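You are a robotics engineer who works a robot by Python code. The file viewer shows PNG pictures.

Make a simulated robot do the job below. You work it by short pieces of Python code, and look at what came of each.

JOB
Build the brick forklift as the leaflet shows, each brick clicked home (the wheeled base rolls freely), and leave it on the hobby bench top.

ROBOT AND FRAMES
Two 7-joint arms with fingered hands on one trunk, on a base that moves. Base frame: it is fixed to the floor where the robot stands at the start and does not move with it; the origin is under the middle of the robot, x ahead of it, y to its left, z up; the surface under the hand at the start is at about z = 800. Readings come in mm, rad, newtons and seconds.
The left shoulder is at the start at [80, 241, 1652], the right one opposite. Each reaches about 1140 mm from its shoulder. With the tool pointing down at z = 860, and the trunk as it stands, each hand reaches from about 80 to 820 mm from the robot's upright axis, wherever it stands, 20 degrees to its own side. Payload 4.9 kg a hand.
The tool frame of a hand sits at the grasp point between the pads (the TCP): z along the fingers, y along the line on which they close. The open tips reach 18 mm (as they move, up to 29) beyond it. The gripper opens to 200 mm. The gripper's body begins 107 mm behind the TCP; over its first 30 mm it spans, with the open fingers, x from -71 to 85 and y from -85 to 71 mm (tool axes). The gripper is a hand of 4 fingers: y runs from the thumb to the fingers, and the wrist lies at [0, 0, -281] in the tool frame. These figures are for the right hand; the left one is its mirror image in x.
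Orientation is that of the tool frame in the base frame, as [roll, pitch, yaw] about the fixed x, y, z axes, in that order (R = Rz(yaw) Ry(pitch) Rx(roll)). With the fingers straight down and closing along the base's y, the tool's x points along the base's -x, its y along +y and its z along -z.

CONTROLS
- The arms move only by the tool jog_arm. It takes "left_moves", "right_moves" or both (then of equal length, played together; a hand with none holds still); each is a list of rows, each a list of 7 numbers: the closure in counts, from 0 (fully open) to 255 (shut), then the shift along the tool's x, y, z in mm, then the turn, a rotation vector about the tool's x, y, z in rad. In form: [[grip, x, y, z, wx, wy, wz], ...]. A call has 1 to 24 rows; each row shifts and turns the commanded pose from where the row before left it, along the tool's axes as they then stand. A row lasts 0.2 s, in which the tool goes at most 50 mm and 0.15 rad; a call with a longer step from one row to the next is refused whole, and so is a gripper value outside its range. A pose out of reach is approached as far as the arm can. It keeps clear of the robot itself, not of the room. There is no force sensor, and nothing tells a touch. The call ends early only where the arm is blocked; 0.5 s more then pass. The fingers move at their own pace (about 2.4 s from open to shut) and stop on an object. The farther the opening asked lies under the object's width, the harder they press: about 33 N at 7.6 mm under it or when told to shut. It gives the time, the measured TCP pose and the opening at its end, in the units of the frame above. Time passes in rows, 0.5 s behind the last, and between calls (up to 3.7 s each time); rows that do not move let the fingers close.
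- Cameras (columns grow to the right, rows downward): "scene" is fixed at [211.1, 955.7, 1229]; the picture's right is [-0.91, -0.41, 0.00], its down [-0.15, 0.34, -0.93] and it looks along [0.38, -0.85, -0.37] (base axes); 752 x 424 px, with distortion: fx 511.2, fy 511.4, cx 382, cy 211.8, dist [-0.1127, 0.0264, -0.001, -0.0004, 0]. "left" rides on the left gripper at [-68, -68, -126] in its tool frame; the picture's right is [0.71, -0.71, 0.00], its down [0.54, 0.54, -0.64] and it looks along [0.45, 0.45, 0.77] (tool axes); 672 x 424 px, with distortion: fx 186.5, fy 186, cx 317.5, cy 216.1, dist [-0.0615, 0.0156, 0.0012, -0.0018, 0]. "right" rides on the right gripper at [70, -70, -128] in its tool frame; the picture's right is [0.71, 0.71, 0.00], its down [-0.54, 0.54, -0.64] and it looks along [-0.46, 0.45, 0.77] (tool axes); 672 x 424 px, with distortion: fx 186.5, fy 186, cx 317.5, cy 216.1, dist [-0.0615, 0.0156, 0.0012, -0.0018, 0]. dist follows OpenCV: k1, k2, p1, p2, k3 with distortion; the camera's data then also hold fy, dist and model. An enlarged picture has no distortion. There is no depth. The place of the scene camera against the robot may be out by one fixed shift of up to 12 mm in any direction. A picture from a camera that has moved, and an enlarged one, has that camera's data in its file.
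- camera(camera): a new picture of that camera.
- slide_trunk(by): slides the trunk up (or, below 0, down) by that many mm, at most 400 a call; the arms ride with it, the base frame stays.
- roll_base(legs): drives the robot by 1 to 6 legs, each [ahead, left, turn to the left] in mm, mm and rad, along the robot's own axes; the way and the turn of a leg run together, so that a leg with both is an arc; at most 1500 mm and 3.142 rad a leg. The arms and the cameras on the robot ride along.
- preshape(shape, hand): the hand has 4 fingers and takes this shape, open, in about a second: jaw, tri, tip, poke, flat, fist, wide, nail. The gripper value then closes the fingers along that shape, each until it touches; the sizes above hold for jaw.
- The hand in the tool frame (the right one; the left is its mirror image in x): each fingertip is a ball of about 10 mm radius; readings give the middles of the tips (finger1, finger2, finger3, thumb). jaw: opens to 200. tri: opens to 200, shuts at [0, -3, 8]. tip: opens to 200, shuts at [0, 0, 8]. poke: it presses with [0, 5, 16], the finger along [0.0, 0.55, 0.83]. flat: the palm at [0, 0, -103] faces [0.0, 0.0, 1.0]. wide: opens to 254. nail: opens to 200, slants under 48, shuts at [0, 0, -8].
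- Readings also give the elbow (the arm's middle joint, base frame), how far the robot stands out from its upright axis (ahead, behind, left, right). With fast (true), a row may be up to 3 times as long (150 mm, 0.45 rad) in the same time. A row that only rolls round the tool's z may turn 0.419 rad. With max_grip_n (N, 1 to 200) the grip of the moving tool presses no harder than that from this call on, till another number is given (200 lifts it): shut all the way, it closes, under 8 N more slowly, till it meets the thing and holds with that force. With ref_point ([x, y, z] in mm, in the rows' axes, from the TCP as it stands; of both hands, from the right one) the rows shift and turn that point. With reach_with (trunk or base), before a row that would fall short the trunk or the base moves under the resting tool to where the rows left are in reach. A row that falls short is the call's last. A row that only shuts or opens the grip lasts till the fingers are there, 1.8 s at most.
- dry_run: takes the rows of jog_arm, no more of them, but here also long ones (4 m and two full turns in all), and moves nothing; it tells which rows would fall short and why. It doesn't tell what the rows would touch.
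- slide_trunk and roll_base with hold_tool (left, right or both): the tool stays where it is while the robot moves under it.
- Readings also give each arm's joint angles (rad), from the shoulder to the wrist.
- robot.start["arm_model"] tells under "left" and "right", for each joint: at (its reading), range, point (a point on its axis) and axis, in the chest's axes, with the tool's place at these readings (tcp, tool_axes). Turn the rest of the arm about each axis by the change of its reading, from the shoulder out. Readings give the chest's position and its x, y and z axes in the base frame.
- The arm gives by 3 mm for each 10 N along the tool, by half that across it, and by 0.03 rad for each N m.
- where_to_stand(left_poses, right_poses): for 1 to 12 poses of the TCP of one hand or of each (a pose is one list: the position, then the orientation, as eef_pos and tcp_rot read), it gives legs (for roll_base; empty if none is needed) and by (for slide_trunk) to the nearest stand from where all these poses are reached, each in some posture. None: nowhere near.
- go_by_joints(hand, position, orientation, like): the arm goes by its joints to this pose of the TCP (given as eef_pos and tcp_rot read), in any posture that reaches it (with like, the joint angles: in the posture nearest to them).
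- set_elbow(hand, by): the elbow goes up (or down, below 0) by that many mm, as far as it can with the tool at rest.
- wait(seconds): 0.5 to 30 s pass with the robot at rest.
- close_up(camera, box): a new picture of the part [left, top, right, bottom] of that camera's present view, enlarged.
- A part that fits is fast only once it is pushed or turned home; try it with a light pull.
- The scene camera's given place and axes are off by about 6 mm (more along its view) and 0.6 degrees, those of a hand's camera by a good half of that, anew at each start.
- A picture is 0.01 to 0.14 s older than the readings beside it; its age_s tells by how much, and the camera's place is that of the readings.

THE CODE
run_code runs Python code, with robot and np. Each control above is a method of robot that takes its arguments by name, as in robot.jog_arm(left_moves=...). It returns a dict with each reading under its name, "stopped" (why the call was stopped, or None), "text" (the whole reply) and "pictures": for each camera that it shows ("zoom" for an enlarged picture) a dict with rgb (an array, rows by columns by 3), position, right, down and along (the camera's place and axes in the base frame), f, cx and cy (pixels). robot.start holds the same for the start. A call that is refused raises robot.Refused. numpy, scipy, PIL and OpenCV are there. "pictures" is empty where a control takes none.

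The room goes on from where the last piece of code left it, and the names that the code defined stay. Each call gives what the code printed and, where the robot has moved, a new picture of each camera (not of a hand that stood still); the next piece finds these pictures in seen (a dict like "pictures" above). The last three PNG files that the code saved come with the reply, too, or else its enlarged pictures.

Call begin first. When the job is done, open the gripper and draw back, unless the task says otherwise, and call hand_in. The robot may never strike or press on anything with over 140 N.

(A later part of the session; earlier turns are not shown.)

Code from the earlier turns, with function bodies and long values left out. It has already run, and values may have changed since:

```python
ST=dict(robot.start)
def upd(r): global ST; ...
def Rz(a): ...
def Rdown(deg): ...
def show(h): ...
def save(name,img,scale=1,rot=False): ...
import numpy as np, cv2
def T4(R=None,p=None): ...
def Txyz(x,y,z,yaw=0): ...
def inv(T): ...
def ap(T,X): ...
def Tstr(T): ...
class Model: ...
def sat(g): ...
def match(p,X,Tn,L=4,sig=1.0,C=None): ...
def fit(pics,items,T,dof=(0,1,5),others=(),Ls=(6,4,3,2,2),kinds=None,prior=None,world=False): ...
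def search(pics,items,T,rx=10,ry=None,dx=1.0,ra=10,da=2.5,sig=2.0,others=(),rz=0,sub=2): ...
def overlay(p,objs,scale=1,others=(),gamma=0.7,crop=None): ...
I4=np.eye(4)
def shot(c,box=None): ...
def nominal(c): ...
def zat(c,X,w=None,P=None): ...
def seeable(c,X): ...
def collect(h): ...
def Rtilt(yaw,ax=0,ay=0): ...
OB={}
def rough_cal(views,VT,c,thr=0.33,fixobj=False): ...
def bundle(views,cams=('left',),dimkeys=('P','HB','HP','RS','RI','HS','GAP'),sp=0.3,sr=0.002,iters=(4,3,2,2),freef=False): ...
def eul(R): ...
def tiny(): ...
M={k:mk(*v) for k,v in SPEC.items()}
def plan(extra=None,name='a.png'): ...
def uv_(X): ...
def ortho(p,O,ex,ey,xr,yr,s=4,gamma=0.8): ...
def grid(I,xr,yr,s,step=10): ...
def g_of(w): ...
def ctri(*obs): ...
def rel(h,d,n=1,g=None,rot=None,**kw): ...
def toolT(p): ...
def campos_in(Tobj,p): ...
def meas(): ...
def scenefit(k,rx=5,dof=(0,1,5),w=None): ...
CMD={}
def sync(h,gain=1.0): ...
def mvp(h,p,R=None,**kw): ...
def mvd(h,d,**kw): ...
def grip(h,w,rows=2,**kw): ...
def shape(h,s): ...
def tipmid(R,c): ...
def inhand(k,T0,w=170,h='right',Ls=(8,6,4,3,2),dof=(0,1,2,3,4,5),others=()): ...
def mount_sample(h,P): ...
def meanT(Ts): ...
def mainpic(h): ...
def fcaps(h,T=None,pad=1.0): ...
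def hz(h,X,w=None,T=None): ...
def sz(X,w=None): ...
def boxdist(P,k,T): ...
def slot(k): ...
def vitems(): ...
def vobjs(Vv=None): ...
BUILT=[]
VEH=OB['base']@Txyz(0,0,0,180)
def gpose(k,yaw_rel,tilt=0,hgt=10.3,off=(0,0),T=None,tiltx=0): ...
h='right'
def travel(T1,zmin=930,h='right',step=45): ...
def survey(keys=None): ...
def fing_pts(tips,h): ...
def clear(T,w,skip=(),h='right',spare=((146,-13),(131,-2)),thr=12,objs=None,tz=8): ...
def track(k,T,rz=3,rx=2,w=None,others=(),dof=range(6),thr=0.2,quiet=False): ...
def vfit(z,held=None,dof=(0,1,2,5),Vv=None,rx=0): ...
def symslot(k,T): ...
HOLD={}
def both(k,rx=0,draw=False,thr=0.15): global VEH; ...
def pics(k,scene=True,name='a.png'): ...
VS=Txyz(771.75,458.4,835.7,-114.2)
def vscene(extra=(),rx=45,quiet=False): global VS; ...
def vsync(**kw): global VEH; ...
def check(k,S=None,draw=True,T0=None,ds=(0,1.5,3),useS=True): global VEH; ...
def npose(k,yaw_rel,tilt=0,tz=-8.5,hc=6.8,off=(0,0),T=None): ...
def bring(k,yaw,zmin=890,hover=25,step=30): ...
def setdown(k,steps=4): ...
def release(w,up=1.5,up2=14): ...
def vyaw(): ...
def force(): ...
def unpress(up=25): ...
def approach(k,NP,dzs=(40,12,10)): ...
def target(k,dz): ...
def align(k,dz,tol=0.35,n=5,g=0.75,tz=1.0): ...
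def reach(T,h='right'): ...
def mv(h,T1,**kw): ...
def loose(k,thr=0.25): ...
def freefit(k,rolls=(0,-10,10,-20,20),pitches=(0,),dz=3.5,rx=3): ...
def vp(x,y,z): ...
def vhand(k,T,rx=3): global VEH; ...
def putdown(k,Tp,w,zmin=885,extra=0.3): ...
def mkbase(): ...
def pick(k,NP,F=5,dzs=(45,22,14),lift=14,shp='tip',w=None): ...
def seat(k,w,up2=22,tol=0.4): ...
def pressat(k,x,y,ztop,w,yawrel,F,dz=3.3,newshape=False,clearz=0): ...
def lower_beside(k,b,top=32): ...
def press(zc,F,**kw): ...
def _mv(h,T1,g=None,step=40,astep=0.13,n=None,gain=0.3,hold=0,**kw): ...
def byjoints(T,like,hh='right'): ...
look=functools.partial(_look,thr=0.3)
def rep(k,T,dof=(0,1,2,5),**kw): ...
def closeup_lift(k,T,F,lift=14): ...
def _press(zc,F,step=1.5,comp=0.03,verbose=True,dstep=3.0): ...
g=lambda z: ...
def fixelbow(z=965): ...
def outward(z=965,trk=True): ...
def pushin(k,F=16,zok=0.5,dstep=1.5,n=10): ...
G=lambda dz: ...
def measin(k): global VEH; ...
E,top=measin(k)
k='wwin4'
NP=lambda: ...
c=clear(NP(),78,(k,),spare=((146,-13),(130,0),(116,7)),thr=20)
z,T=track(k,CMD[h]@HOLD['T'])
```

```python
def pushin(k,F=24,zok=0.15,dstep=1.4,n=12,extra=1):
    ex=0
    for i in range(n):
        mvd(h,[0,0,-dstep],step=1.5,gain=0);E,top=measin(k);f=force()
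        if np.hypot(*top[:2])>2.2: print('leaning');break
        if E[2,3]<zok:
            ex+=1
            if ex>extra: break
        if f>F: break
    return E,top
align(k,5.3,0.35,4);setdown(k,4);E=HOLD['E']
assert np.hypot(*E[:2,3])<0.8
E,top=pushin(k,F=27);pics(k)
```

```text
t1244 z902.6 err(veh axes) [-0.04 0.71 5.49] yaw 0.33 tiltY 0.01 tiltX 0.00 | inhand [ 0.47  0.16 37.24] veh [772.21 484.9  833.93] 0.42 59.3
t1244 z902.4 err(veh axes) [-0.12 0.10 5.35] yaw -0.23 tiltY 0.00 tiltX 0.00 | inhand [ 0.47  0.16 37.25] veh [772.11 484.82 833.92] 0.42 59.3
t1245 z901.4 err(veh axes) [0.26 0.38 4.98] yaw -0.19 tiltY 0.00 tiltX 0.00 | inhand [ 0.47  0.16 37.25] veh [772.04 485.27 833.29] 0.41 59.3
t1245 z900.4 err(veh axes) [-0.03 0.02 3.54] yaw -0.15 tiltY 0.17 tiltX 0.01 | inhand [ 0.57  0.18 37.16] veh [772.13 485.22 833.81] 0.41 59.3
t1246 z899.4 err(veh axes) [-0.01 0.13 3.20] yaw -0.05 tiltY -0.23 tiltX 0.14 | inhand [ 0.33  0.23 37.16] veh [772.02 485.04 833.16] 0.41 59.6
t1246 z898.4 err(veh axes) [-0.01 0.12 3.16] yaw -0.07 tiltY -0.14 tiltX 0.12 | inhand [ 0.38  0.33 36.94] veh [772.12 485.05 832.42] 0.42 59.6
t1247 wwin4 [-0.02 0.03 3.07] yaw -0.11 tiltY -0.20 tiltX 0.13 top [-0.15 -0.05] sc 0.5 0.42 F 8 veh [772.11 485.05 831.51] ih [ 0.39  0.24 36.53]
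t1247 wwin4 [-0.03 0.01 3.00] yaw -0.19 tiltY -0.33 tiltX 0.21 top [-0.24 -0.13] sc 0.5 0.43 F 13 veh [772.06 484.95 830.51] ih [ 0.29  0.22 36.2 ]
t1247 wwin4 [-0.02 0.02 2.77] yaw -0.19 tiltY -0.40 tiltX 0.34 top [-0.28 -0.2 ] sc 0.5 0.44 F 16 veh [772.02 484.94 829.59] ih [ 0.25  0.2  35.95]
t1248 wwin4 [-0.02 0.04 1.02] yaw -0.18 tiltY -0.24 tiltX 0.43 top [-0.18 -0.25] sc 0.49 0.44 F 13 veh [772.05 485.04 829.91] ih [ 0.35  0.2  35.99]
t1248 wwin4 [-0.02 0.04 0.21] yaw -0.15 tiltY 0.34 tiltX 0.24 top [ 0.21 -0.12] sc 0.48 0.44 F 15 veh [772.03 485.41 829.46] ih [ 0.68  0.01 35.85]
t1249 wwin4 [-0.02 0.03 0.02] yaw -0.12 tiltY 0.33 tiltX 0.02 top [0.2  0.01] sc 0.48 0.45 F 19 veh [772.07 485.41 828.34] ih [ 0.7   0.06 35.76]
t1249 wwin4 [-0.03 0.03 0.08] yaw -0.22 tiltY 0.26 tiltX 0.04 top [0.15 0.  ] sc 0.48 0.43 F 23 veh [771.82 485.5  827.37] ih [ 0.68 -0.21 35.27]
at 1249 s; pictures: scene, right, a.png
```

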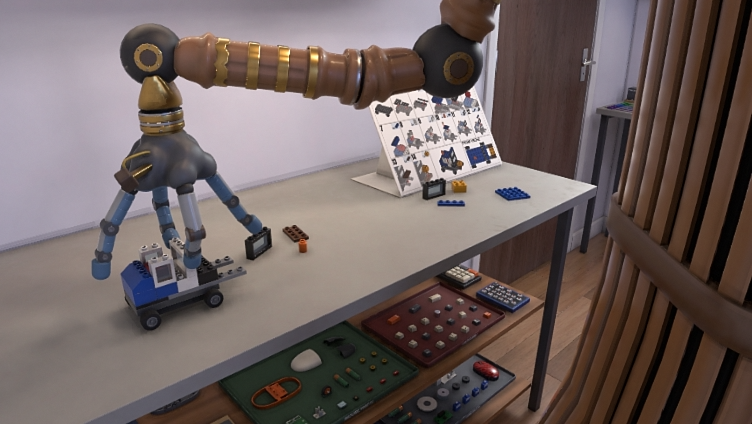

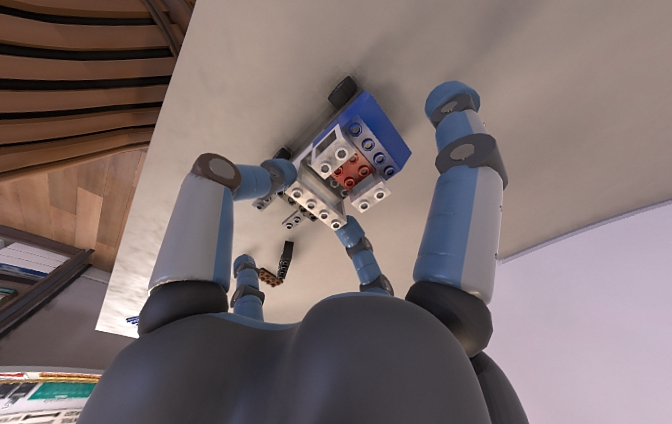

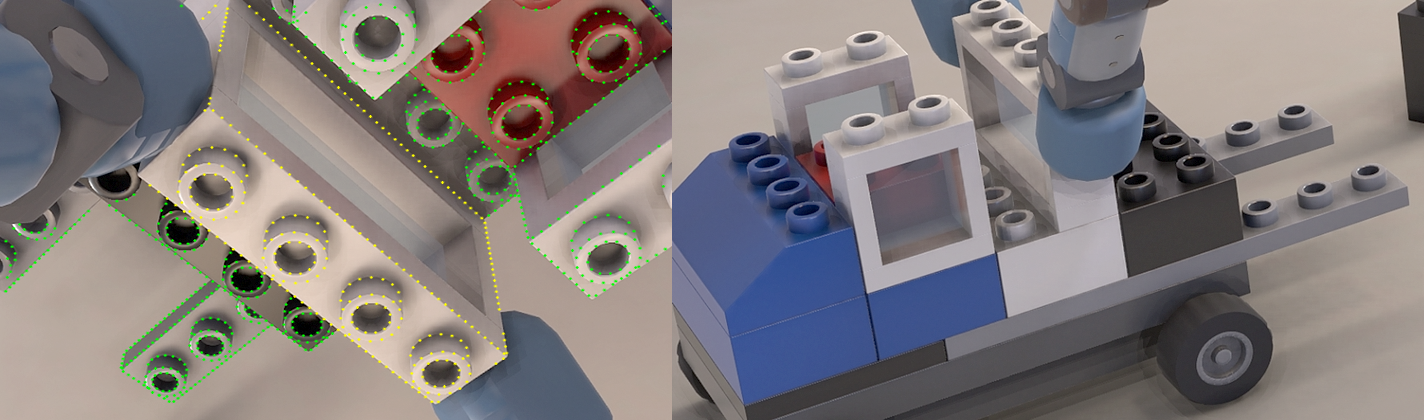

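```python
def letgo(w,up=30):
    d=max(0,ST[h+'_eef_pos'][2]-CMD[h][2,3]-1.5)
    if d>0.5: mvd(h,[0,0,d],step=1.2,gain=0)
    grip(h,w,rows=3);mvd(h,[0,0,up],step=5,gain=0);sync(h,0.5)
letgo(90,34);T=check(k)
BUILT.append(k);OB.pop(k)
for kk in('wwinA','wwinB'): check(kk,S=slot(kk),draw=False)
```

```text
grip 90 -> 91.0 [0.1, 55.6, 8.1] [0.2, -54.8, 8.4]
  hand wwin4 err [0.00 0.04 -0.01] yaw -0.18 tiltY 0.24 tiltX -0.09 sc 0.49 0.43 veh [772.43 485.44 834.62] yaw -115.21
  scene wwin4 err [-0.05 0.01 0.09] yaw -0.11 tiltY 0.17 tiltX -0.03 sc 0.5 0.4 veh [773.71 485.53 835.70] yaw -115.21
  hand wwinA err [-0.03 0.02 0.10] yaw -0.11 tiltY 0.05 tiltX 0.52 sc 0.55 0.47 veh [772.47 485.38 834.57] yaw -115.27
  scene wwinA err [-0.00 0.00 0.17] yaw 0.14 tiltY 0.01 tiltX 0.76 sc 0.55 0.4 veh [773.88 485.44 835.70] yaw -115.24
  hand wwinB err [-0.01 0.00 0.14] yaw 0.07 tiltY -0.03 tiltX -0.13 sc 0.47 0.44 veh [772.38 485.42 834.73] yaw -115.25
  scene wwinB err [0.00 0.00 0.17] yaw 0.05 tiltY -0.05 tiltX 0.45 sc 0.48 0.42 veh [773.76 485.48 835.70] yaw -115.21
at 1254 s; pictures: scene, right, a.png
```

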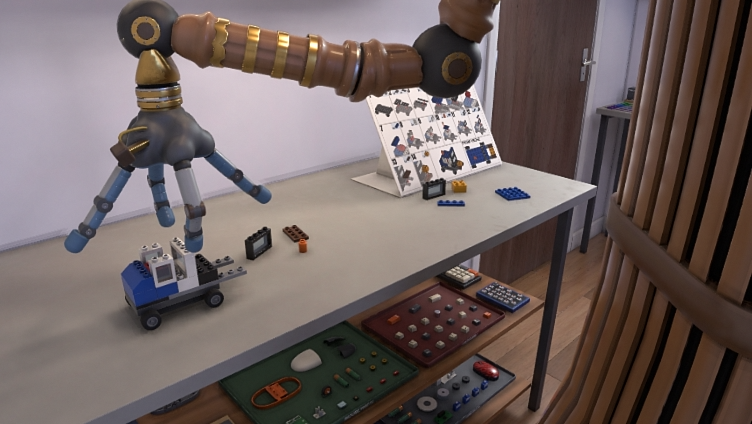

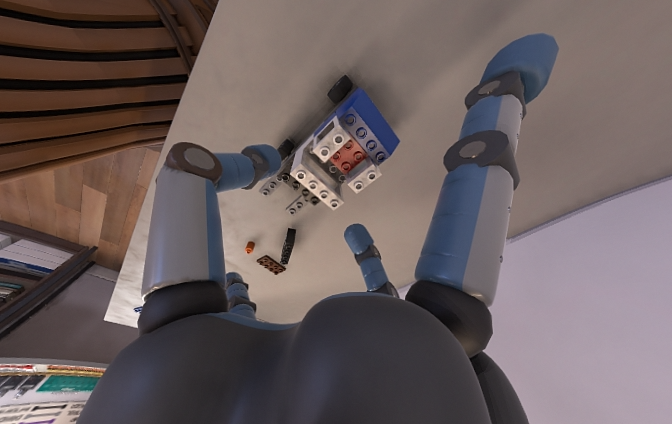

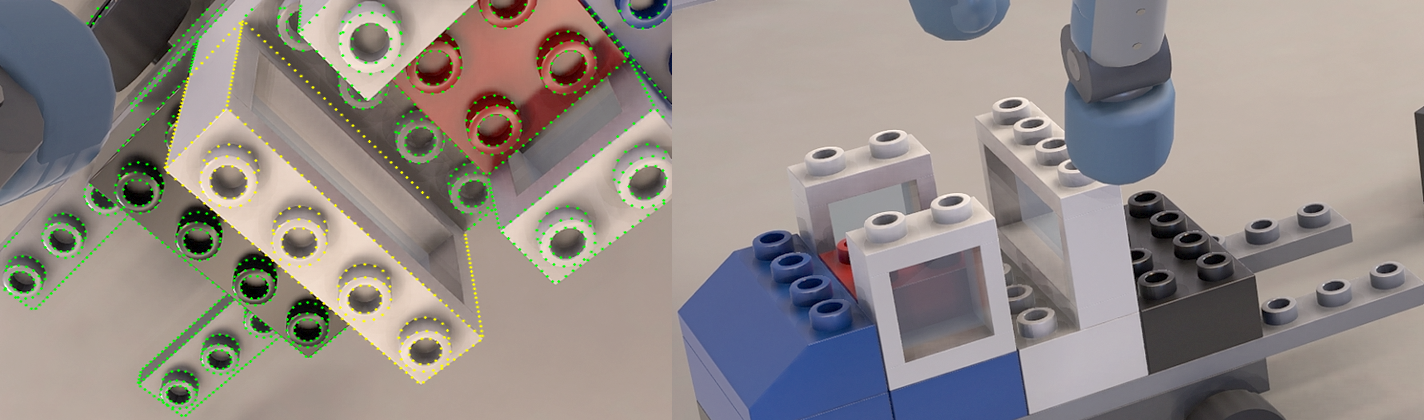

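```python
survey();tiny()
k='blue44'
for yr,off in((-180,(8,0)),(-180,(-8,0)),(-90,(0,8)),(-90,(0,-8))):
    T=npose(k,yr,0,3,8.5,off);print(yr,off,clear(T,66,(k,),spare=((146,-13),(130,-2),(121,3)),thr=25,tz=3),round(reach(T)))
```

```text
{'brown': (0.2, 0.49), 'blkwinA': (0.1, 0.52), 'orange': (0.2, 0.52), 'blkwinB': (0.2, 0.46), 'yellow': (0.6, 0.48), 'blue14': (0.3, 0.5), 'blue44': (0.2, 0.42)}
-180 (8, 0) {'s+:blue14': 9.5, 's+:table': -2.0, 's-:table': -2.0} 635
-180 (-8, 0) {'s+:blue14': 13.8, 's+:table': -2.0, 's-:table': -2.0} 640
-90 (0, 8) {'s+:table': 2.6, 's-:table': -2.0} 633
-90 (0, -8) {'s+:table': -2.0, 's-:table': -2.0, 's-:leaflet': 18.9} 642
at 1254 s; pictures: z.png
```

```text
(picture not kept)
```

```python
NP=lambda:npose(k,-90,0,3,8.5,(0,8))
mvd(h,[0,0,960-CMD[h][2,3]],step=15)
travel(T4(Rdown(-100),[700,200,955]),zmin=955,step=40)
shape(h,'nail');grip(h,67,rows=4,max_grip_n=200)
travel(T4(Rdown(-70),[540,-20,945]),zmin=945,step=40)
z,T=approach(k,NP,(50,28,18));print(ST[h+'_fingertips'])
zs=sz(T[:3,3]+[0,0,15],130)
save('a.png',np.hstack([overlay(z,[(M[k],T,(255,255,0))])[:420],g(zs)]))
```

```text
grip 67 -> 67.3 [0.2, 43.2, 5.3] [-0.3, -43.7, 5.4]
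right [ 394.1 -246.1  862.5] [  0.03  -0.06 -47.3 ] open 67.3 q [-0.15 -0.9   0.98  1.81  0.74 -1.29 -1.16] t 1270.1
blue44 [398.60 -254.68 804.08] yaw 42.67 tiltY 0.00 tiltX 0.00 | tool [9.39 -1.11 -59.52] yaw 89.93 tiltY 0.01 tiltX 0.02 0.41
blue44 [398.42 -254.25 803.60] yaw 42.55 tiltY 0.00 tiltX 0.00 | tool [7.56 0.16 -39.98] yaw 89.88 tiltY 0.00 tiltX 0.00 0.39
blue44 [399.26 -253.89 802.66] yaw 42.42 tiltY 0.00 tiltX 0.00 | tool [8.31 0.86 -30.44] yaw 89.87 tiltY 0.00 tiltX 0.00 0.4
[[143.3, 0.2, -10.9], [0.2, 43.2, 5.3], [-145.1, 0.2, -12.2], [-0.3, -43.7, 5.4]]
at 1272 s; pictures: scene, right, a.png
```

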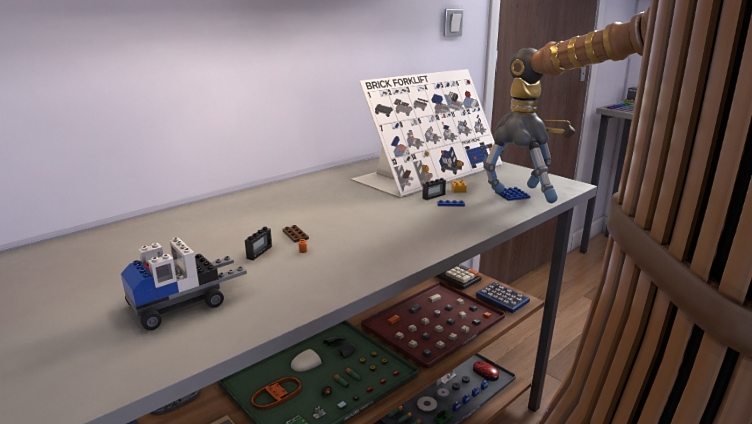

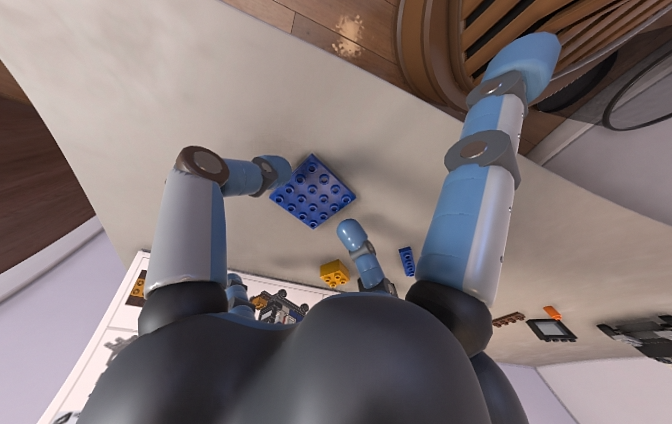

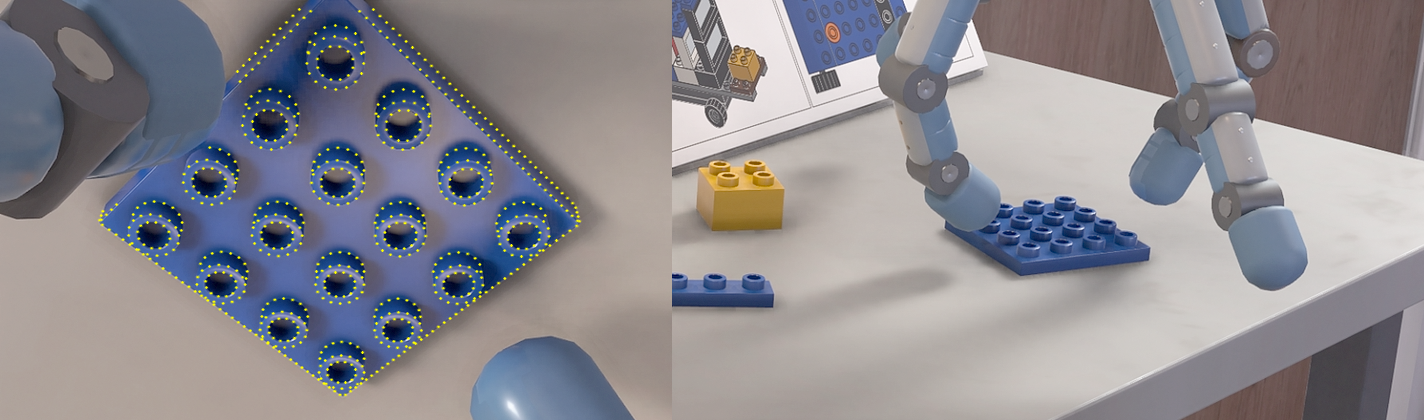

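```python
grip(h,65.5,rows=4)
mv(h,T4(None,[0,0,9])@NP(),step=4,gain=0);z,T=look(k,dof=(0,1,2,5),rx=2);OB[k]=T
mv(h,NP(),step=3,gain=0);z,T=rep(k,T);print(force())
grip(h,0,rows=4,max_grip_n=5);z,T=track(k,T);print(force(),ST[h+'_fingertips'])
ims=[overlay(z,[(M[k],T,(255,255,0))])[:420]]
mvd(h,[0,0,5],step=2,gain=0);z,T=track(k,T,rz=3);print(Tstr(T))
mvd(h,[0,0,5],step=2,gain=0);z,T=track(k,T@Txyz(0,0,4),rz=4);print(Tstr(T),ST[h+'_fingertips'])
zs=sz(T[:3,3]+[0,0,15],130)
save('a.png',np.hstack([overlay(z,[(M[k],T,(255,255,0))])[:420],g(zs)]))
```

```text
grip 65.5 -> 67.3 [0.2, 43.2, 5.3] [-0.3, -43.7, 5.4]
blue44 [398.95 -254.45 802.69] yaw 42.86 tiltY 0.00 tiltX 0.00 | tool [8.21 -0.61 -20.47] yaw 90.44 tiltY 0.00 tiltX 0.00 0.4
814.2 in tool [7.61 0.32 -13.11] yaw 89.89 tiltY 0.00 tiltX 0.00 [0.2, 43.2, 5.3] [-0.3, -43.1, 3.4] 66.9
7.686301969830917
grip 0 -> 36.5 [0.1, 27.3, -7.3] [-0.3, -31.8, -7.4]
t1275.6 z814.2 blue44 in tool [7.61 0.14 -11.79] yaw 90.05 tiltY 0.14 tiltX -0.11 0.35 36.5
6.01963530316425 [[141.3, 0.4, -8.9], [0.1, 27.3, -7.3], [-145.1, 0.2, -12.2], [-0.3, -31.8, -7.4]]
t1277.8 z819.2 blue44 in tool [7.68 -0.28 -16.07] yaw 90.03 tiltY 0.24 tiltX 0.03 0.39 0.1
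[398.52 -254.41 803.12] yaw 42.89 tiltY 0.24 tiltX 0.03
t1278.9 z824.2 blue44 in tool [7.87 0.27 -21.27] yaw 90.06 tiltY 0.08 tiltX -0.03 0.37 0.1
[399.06 -254.17 802.93] yaw 42.91 tiltY 0.08 tiltX -0.03 [[129.5, -0.9, 1.7], [0.3, 5.9, -8.6], [-121.4, -0.8, 4.1], [-0.4, -9.0, -8.2]]
at 1279 s; pictures: scene, right, a.png
```

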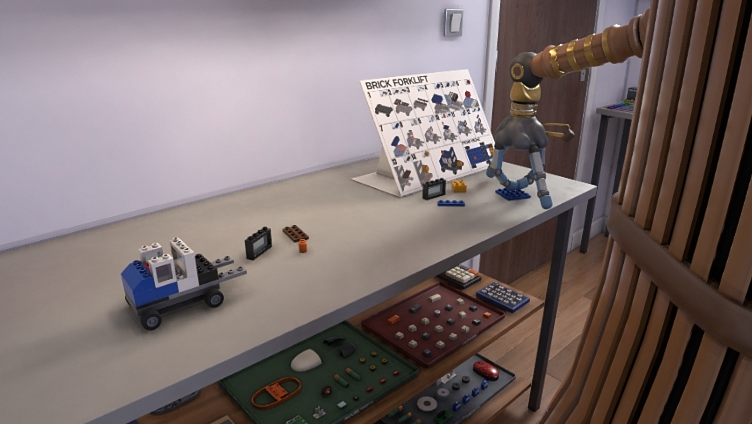

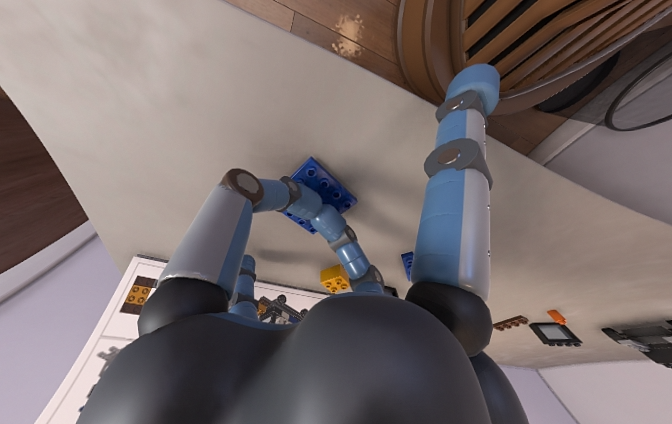

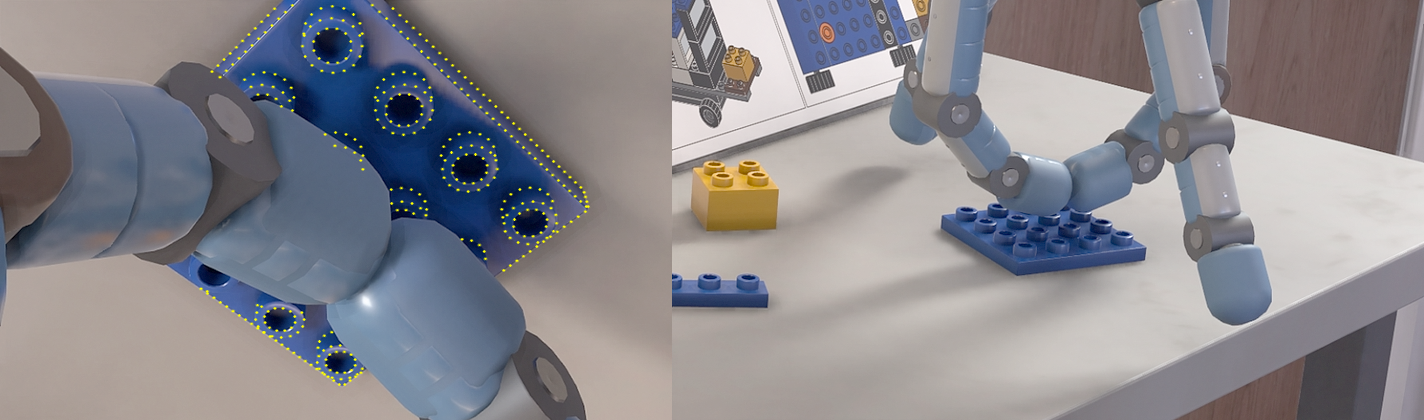

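```python
OB[k]=Txyz(T[0,3],T[1,3],802.6,np.degrees(np.arctan2(T[1,0],T[0,0])))
mvd(h,[0,0,18],step=6,gain=0.3)
grip(h,48,rows=4,max_grip_n=200)
for w in(52,56,60,64): grip(h,w,rows=3)
grip(h,58,rows=3)
z,T=look(k,dof=(0,1,2,5),rx=2);OB[k]=T;tiny()
```

```text
grip 48 -> 48.4 [0.0, 33.8, -7.8] [-0.3, -33.3, -6.9]
grip 52 -> 50.5 [-0.4, 36.3, -4.4] [-0.5, -35.4, -5.8]
grip 56 -> 54.6 [-0.4, 36.5, -3.1] [0.0, -37.2, -2.4]
grip 60 -> 57.9 [-0.1, 39.8, 0.0] [-0.1, -40.3, -0.2]
grip 64 -> 64.8 [-0.4, 42.5, 2.9] [-0.3, -41.5, 2.6]
grip 58 -> 57.0 [-0.3, 39.5, -0.9] [-0.3, -37.8, -1.4]
blue44 [398.42 -254.68 803.05] yaw 42.98 tiltY 0.00 tiltX 0.00 | tool [8.05 -0.73 -39.24] yaw 90.12 tiltY 0.01 tiltX 0.00 0.4
at 1287 s; pictures: scene, right, z.png
```

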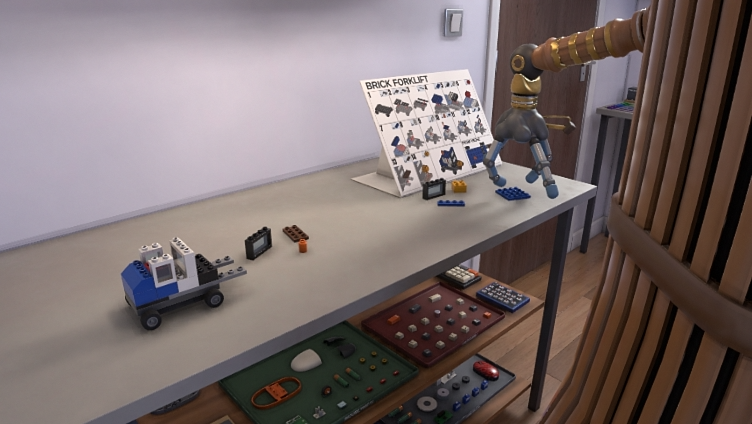

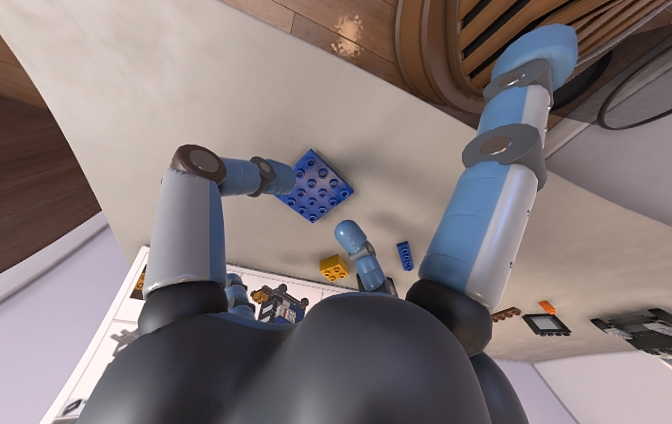

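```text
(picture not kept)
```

```python
grip(h,62,rows=3)
NP=lambda:npose(k,-90,0,-8,15.2,(0,8))
mv(h,T4(None,[0,0,14])@NP(),step=5,gain=0);z,T=look(k,dof=(0,1,2,5),rx=2);OB[k]=T
mv(h,NP(),step=3,gain=0);z,T=rep(k,T);print(force())
grip(h,0,rows=4,max_grip_n=5);z,T=track(k,T);print(force(),ST[h+'_fingertips'])
zs=sz(T[:3,3]+[0,0,15],130)
save('a.png',np.hstack([overlay(z,[(M[k],T,(255,255,0))])[:420],g(zs)]))
```

```text
grip 62 -> 61.9 [-0.5, 40.9, 2.0] [-0.5, -41.5, 1.6]
blue44 [398.07 -254.25 803.35] yaw 43.08 tiltY 0.00 tiltX 0.00 | tool [7.45 0.04 -20.90] yaw 90.10 tiltY 0.00 tiltX 0.00 0.39
810.5 in tool [8.11 0.19 -9.82] yaw 90.09 tiltY 0.00 tiltX 0.00 [-0.5, 40.9, 2.0] [1.0, -40.0, 0.8] 61.1
7.182098035321664
grip 0 -> 53.1 [-0.8, 35.8, -5.3] [0.1, -35.6, -4.6]
t1291.5 z810.5 blue44 in tool [8.83 -1.20 -7.66] yaw 89.60 tiltY -1.32 tiltX -0.07 0.39 53.1
0.5154313686549965 [[129.0, 0.3, -1.9], [-0.8, 35.8, -5.3], [-133.2, 0.5, -3.4], [0.1, -35.6, -4.6]]
at 1292 s; pictures: scene, right, a.png
```

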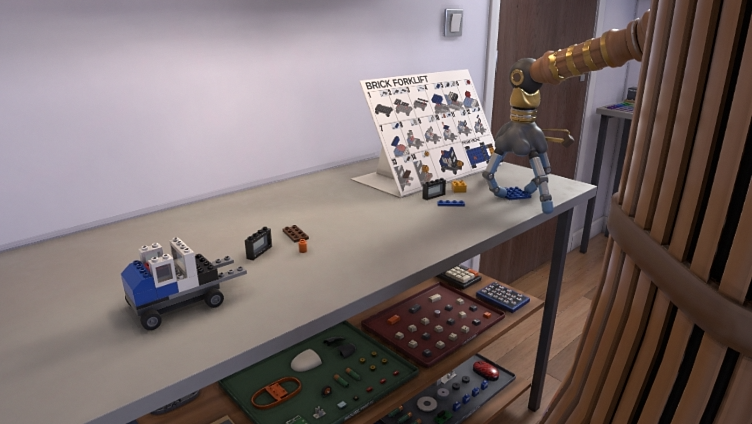

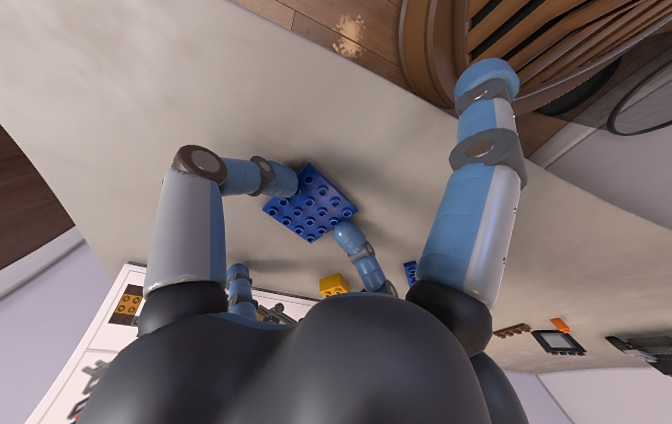

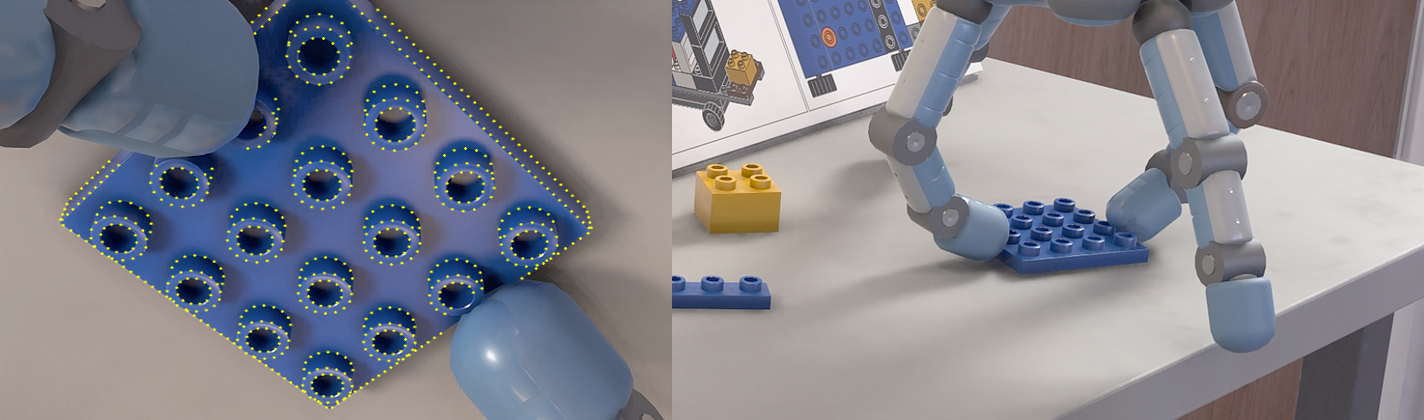

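```python
Th=inv(CMD[h])@T
for d in(4,6):
    mvd(h,[0,0,d],step=2,gain=0);z,T=track(k,CMD[h]@Th,rz=3);Th=inv(CMD[h])@T;print(Tstr(T),ST[h+'_fingertips'])
upd(robot.wait(seconds=2));z,T=track(k,CMD[h]@Th,rz=3);HOLD['T']=inv(CMD[h])@T
HOLD['bias']=np.zeros(3);HOLD['fixR']=None
zs=sz(T[:3,3]+[0,0,15],130)
save('a.png',np.hstack([overlay(z,[(M[k],T,(255,255,0))])[:420],g(zs)]))
```

```text
t1292.4 z814.5 blue44 in tool [8.93 -2.12 -9.54] yaw 89.19 tiltY -4.33 tiltX 0.23 0.4 47.2
[397.16 -256.38 805.01] yaw 42.27 tiltY -4.33 tiltX 0.23 [[122.1, 0.5, 3.6], [0.4, 33.0, -6.7], [-123.1, -0.2, 3.0], [-0.3, -34.3, -5.0]]
t1293.5 z820.5 blue44 in tool [8.88 -1.35 -8.65] yaw 89.19 tiltY -1.65 tiltX 0.43 0.4 50.4
[397.68 -255.82 811.89] yaw 42.27 tiltY -1.65 tiltX 0.43 [[122.1, 0.5, 3.6], [-0.2, 34.0, -7.5], [-120.8, -0.3, 4.0], [0.0, -34.8, -6.2]]
t1295.5 z820.5 blue44 in tool [8.85 -1.77 -8.61] yaw 89.16 tiltY -2.60 tiltX 0.50 0.41 48.1
at 1296 s; pictures: scene, right, a.png
```

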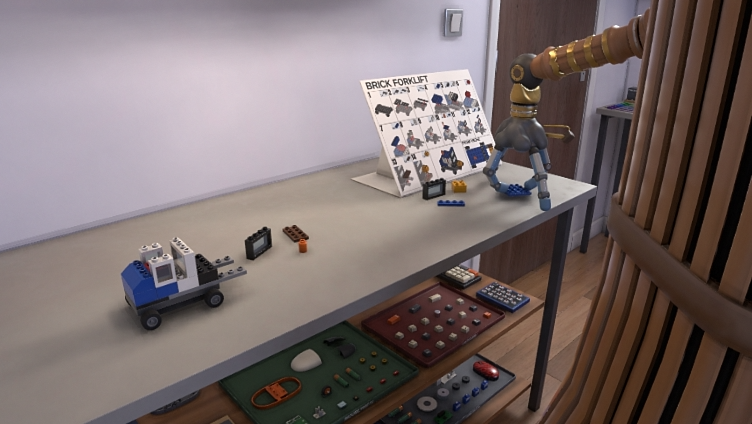

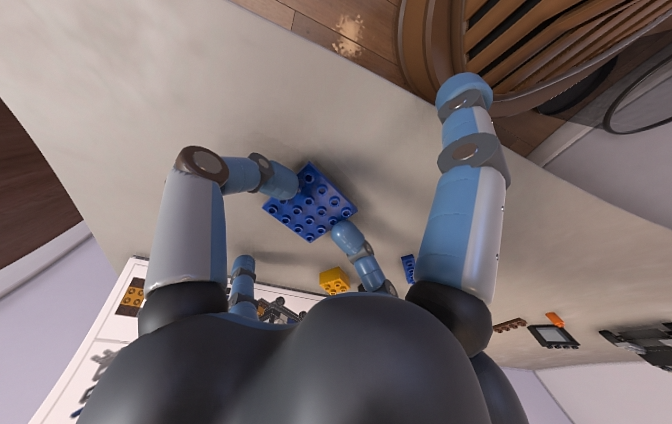

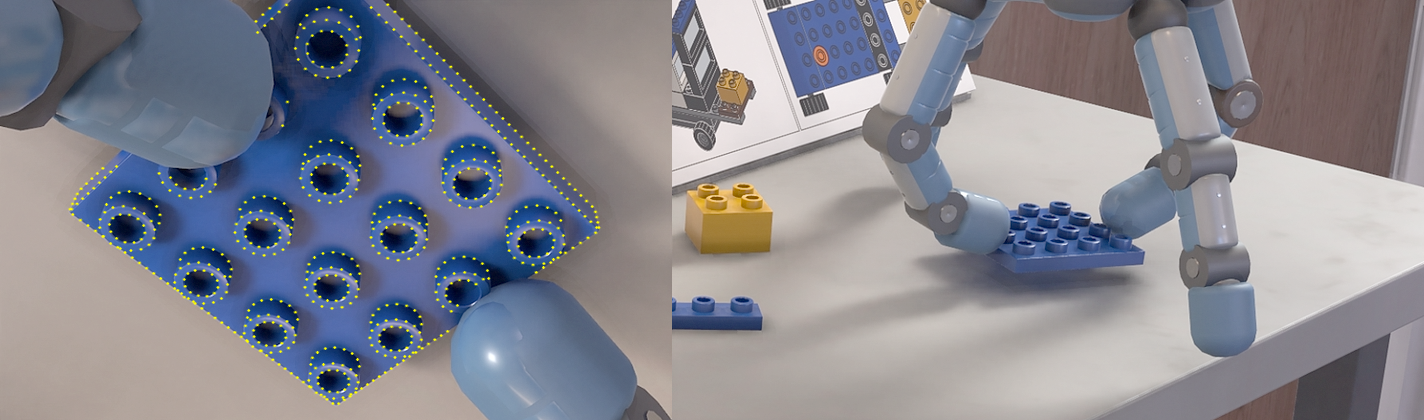

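```python
for i in range(6):
    if i%2: upd(robot.wait(seconds=2))
    else: mvd(h,[12,10,0],step=16,gain=0);mvd(h,[-12,-10,0],step=16,gain=0)
    z,T=track(k,CMD[h]@HOLD['T'],rz=3);HOLD['T']=inv(CMD[h])@T;print('   ',ST[h+'_fingertips'][1],ST[h+'_fingertips'][3])
zs=sz(T[:3,3]+[0,0,10],90)
save('a.png',np.hstack([overlay(z,[(M[k],T,(255,255,0))])[:420],g(zs)]))
```

```text
t1296.8 z820.5 blue44 in tool [8.81 -1.77 -8.63] yaw 89.17 tiltY -2.61 tiltX 0.67 0.4 48.1
    [0.7, 33.3, -8.0] [0.0, -34.8, -6.2]
t1298.8 z820.5 blue44 in tool [8.81 -1.77 -8.63] yaw 89.17 tiltY -2.61 tiltX 0.67 0.4 48.1
    [0.7, 33.3, -8.0] [0.0, -34.8, -6.2]
t1300.4 z820.5 blue44 in tool [8.80 -1.76 -8.68] yaw 89.17 tiltY -2.61 tiltX 0.84 0.4 48.1
    [0.7, 33.3, -8.0] [0.0, -34.8, -6.2]
t1302.4 z820.5 blue44 in tool [8.80 -1.76 -8.67] yaw 89.17 tiltY -2.61 tiltX 0.84 0.4 48.1
    [0.7, 33.3, -8.0] [0.0, -34.8, -6.2]
t1303.6 z820.5 blue44 in tool [8.78 -1.76 -8.70] yaw 89.18 tiltY -2.60 tiltX 0.98 0.4 48.1
    [0.7, 33.3, -8.0] [0.0, -34.8, -6.2]
t1305.6 z820.5 blue44 in tool [8.77 -1.76 -8.69] yaw 89.18 tiltY -2.59 tiltX 0.98 0.4 48.1
    [0.7, 33.3, -8.0] [0.0, -34.8, -6.2]
at 1306 s; pictures: scene, a.png
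```

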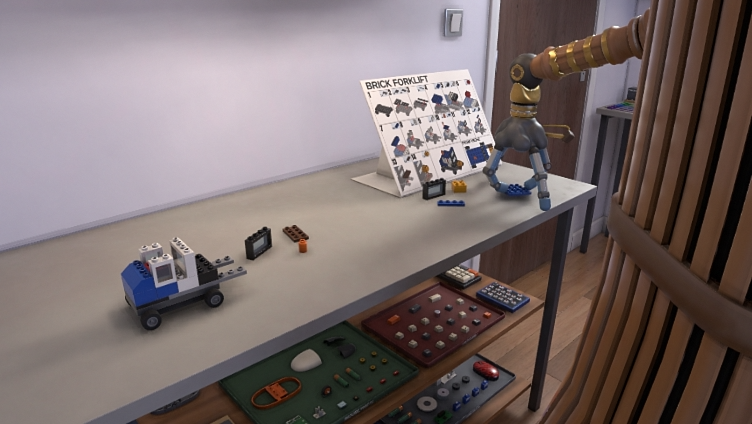

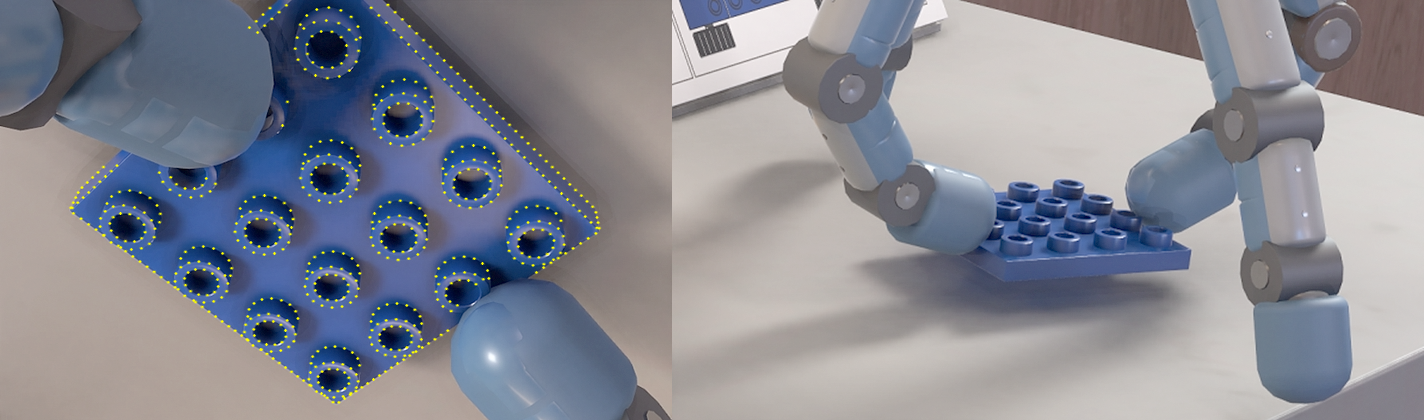

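```python
mvd(h,[10,10,60],step=8);z,T=track(k,CMD[h]@HOLD['T']);HOLD['T']=inv(CMD[h])@T
R0=CMD[h][:3,:3]
mv(h,T4(Rz(np.radians(-20))@R0,[490,-60,905]),step=18,astep=0.06);z,T=track(k,CMD[h]@HOLD['T']);HOLD['T']=inv(CMD[h])@T
mv(h,T4(Rz(np.radians(-45))@R0,[610,100,925]),step=18,astep=0.06);z,T=track(k,CMD[h]@HOLD['T']);HOLD['T']=inv(CMD[h])@T
mv(h,T4(Rz(np.radians(-66))@R0,[770,220,935]),step=18,astep=0.06);z,T=track(k,CMD[h]@HOLD['T']);HOLD['T']=inv(CMD[h])@T;show(h);print(ST['right_elbow'])
```

```text
t1307.6 z880.7 blue44 in tool [8.80 -1.71 -8.78] yaw 89.19 tiltY -2.66 tiltX 1.08 0.42 48.1
t1311.0 z904.5 blue44 in tool [8.59 -1.74 -8.96] yaw 89.18 tiltY -2.55 tiltX 2.26 0.43 48.1
t1314.3 z924.8 blue44 in tool [8.52 -1.82 -9.24] yaw 88.98 tiltY -2.66 tiltX 3.47 0.45 48.0
t1317.8 z934.5 blue44 in tool [8.19 -1.84 -9.30] yaw 89.19 tiltY -2.60 tiltX 4.45 0.45 48.0
right [769.2 220.4 933.3] [   0.09    0.17 -112.96] open 48.0 q [-0.03  0.03  0.31  1.83 -0.01 -1.85  0.55] t 1317.8
[364.8, 160.2, 1138.9]
at 1318 s; pictures: scene, right, 2784_zoom.png, 2787_zoom.png, 2790_zoom.png
```

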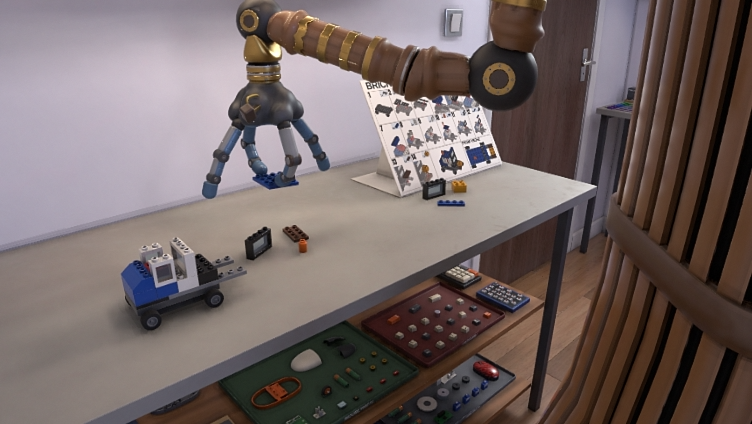

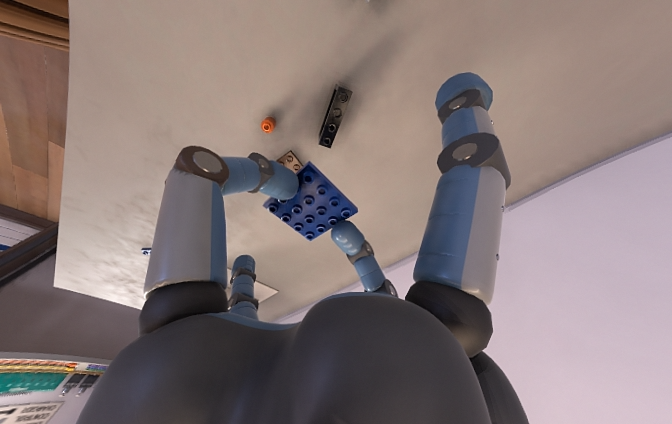

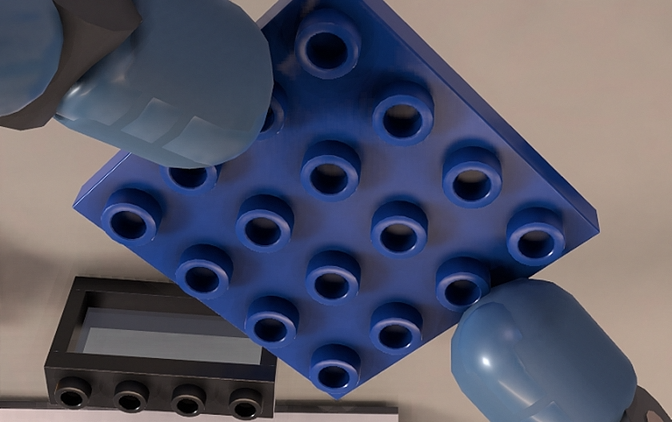

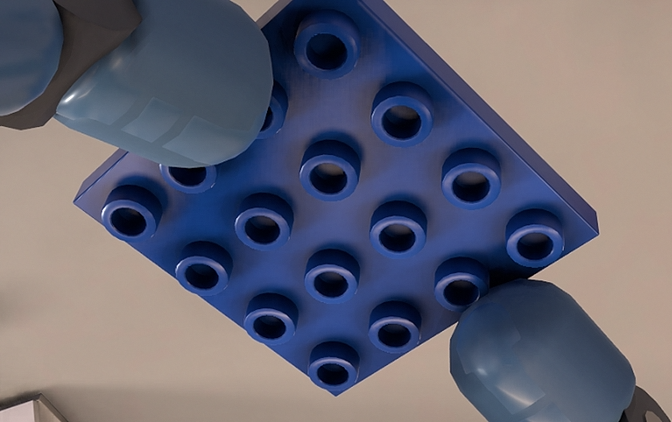

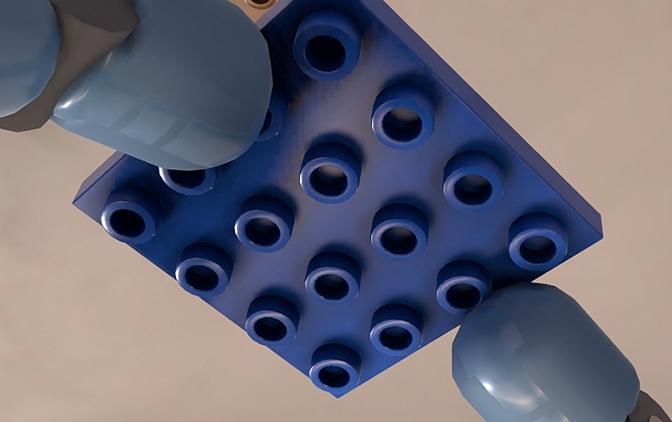

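```python
E=bring(k,-113,zmin=935,hover=24,step=30)
align(k,12,0.8,2);align(k,7,0.6,2);pics(k)
```

```text
scene veh [773.89 485.42 835.70] yaw -115.24 til moved [0.01 0.  ] 0.43
right [781.6 490.9 929.4] [  -2.78   -4.47 -114.34] open 48.0 q [-0.29  0.35  0.12  1.41 -0.04 -1.84  1.02] t 1320.9
scene veh [773.95 485.42 835.70] yaw -115.21 til moved [-0.03  0.06] 0.41
t1321 z930.8 err(veh axes) [0.96 3.31 22.24] yaw 0.19 tiltY 0.42 tiltX 0.05 | inhand [-8.17 -1.76  9.45] veh [771.69 486.49 835.6 ] 0.43 48.0
t1322 z920.5 err(veh axes) [0.30 -0.59 13.47] yaw -0.42 tiltY 0.03 tiltX -0.01 | inhand [-8.16 -1.77  9.44] veh [772.35 486.52 834.14] 0.43 48.0
t1323 z919.4 err(veh axes) [0.03 -1.08 12.57] yaw 0.14 tiltY 0.02 tiltX 0.00 | inhand [-8.17 -1.77  9.45] veh [773.17 486.08 833.92] 0.44 48.0
t1324 z913.9 err(veh axes) [-0.36 1.64 7.00] yaw 0.05 tiltY 0.02 tiltX -0.02 | inhand [-8.14 -1.78  9.42] veh [771.53 486.49 833.96] 0.45 48.0
t1324 z913.9 err(veh axes) [-0.01 0.33 6.16] yaw 0.07 tiltY 0.02 tiltX -0.00 | inhand [-8.14 -1.78  9.43] veh [771.64 486.52 834.79] 0.44 48.0
at 1324 s; pictures: scene, right, a.png
```

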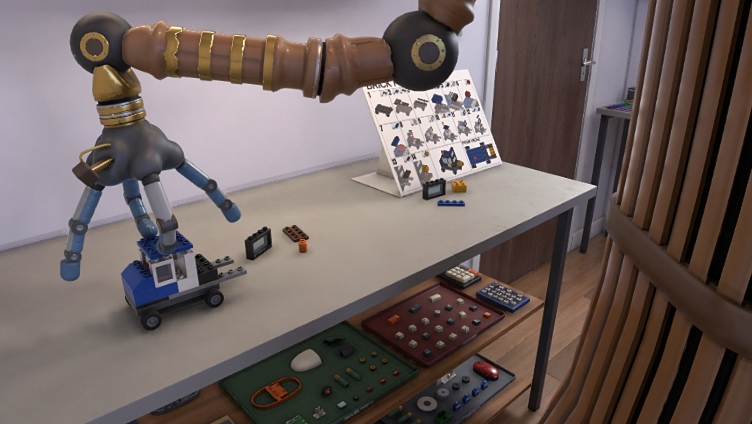

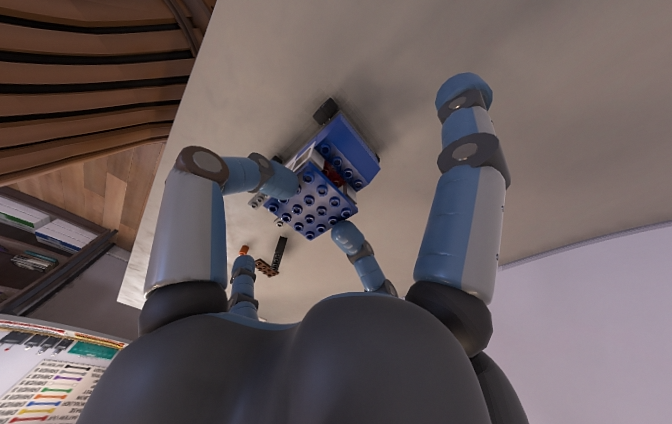

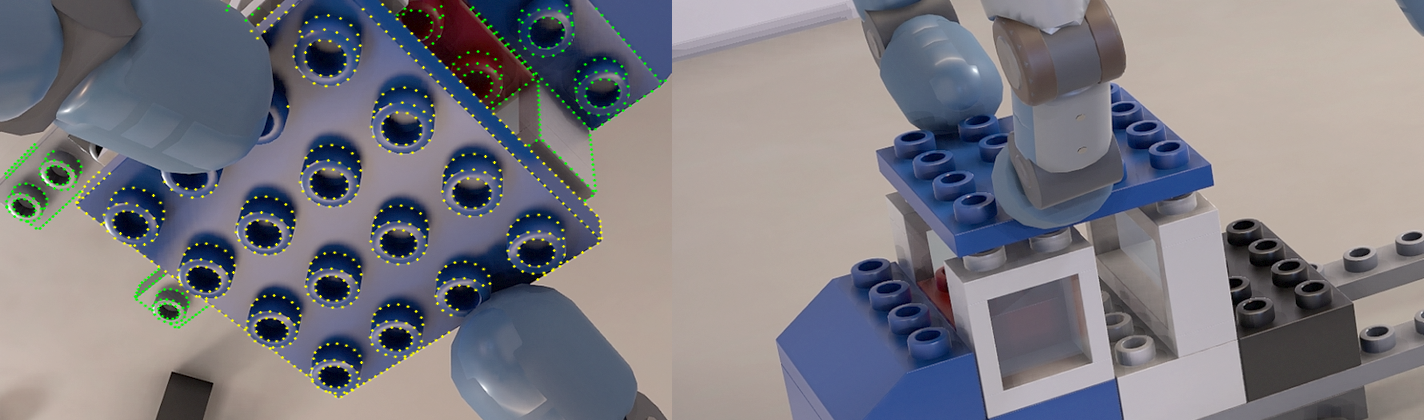

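```python
align(k,5.3,0.35,4);setdown(k,4);E=HOLD['E'];pics(k)
zs=sz(ap(VS,np.array([0,0,66.])),100)
Vs,i=fit([sz(ap(VS,np.array([0,0,30.])),190)],vitems(),VS,(0,1,5),Ls=(4,3,2),others=[(M[k],VS@HOLD['S']@Txyz(0,0,3.3))])
Tp,j=fit([zs],[(M[k],I4)],Vs@HOLD['S']@Txyz(0,0,3.3),(0,1,5),Ls=(5,4,3,2));print(Tstr(inv(Vs)@Tp),j['sc'])
save('b.png',g(zs),1.6)
```

```text
t1325 z913.0 err(veh axes) [0.16 0.42 5.47] yaw -0.45 tiltY -0.00 tiltX -0.00 | inhand [-8.14 -1.78  9.43] veh [771.33 486.85 834.62] 0.44 48.0
t1325 z912.9 err(veh axes) [0.42 -0.62 5.79] yaw 0.08 tiltY 0.01 tiltX 0.00 | inhand [-8.14 -1.78  9.43] veh [772.15 486.87 834.17] 0.44 48.0
t1326 z912.5 err(veh axes) [-0.07 0.08 5.00] yaw 0.09 tiltY 0.01 tiltX 0.00 | inhand [-8.14 -1.78  9.43] veh [771.86 486.81 834.59] 0.44 48.0
t1326 z911.5 err(veh axes) [-0.40 -0.29 4.03] yaw 0.07 tiltY 0.02 tiltX -0.00 | inhand [-8.13 -1.78  9.43] veh [772.06 486.37 834.57] 0.44 48.0
t1326 z910.5 err(veh axes) [-0.04 -0.07 3.71] yaw -0.10 tiltY -0.36 tiltX 0.07 | inhand [-8.3  -1.84  9.36] veh [771.96 486.32 833.97] 0.46 48.0
t1327 z909.5 err(veh axes) [-0.04 -0.04 3.60] yaw -0.09 tiltY -0.50 tiltX 0.06 | inhand [-8.32 -1.8   9.28] veh [771.97 486.31 833.17] 0.46 48.0
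[0.09 0.36 67.60] yaw 90.11 tiltY 0.00 tiltX 0.00 0.3981145636886542
at 1327 s; pictures: scene, right, a.png, b.png
```

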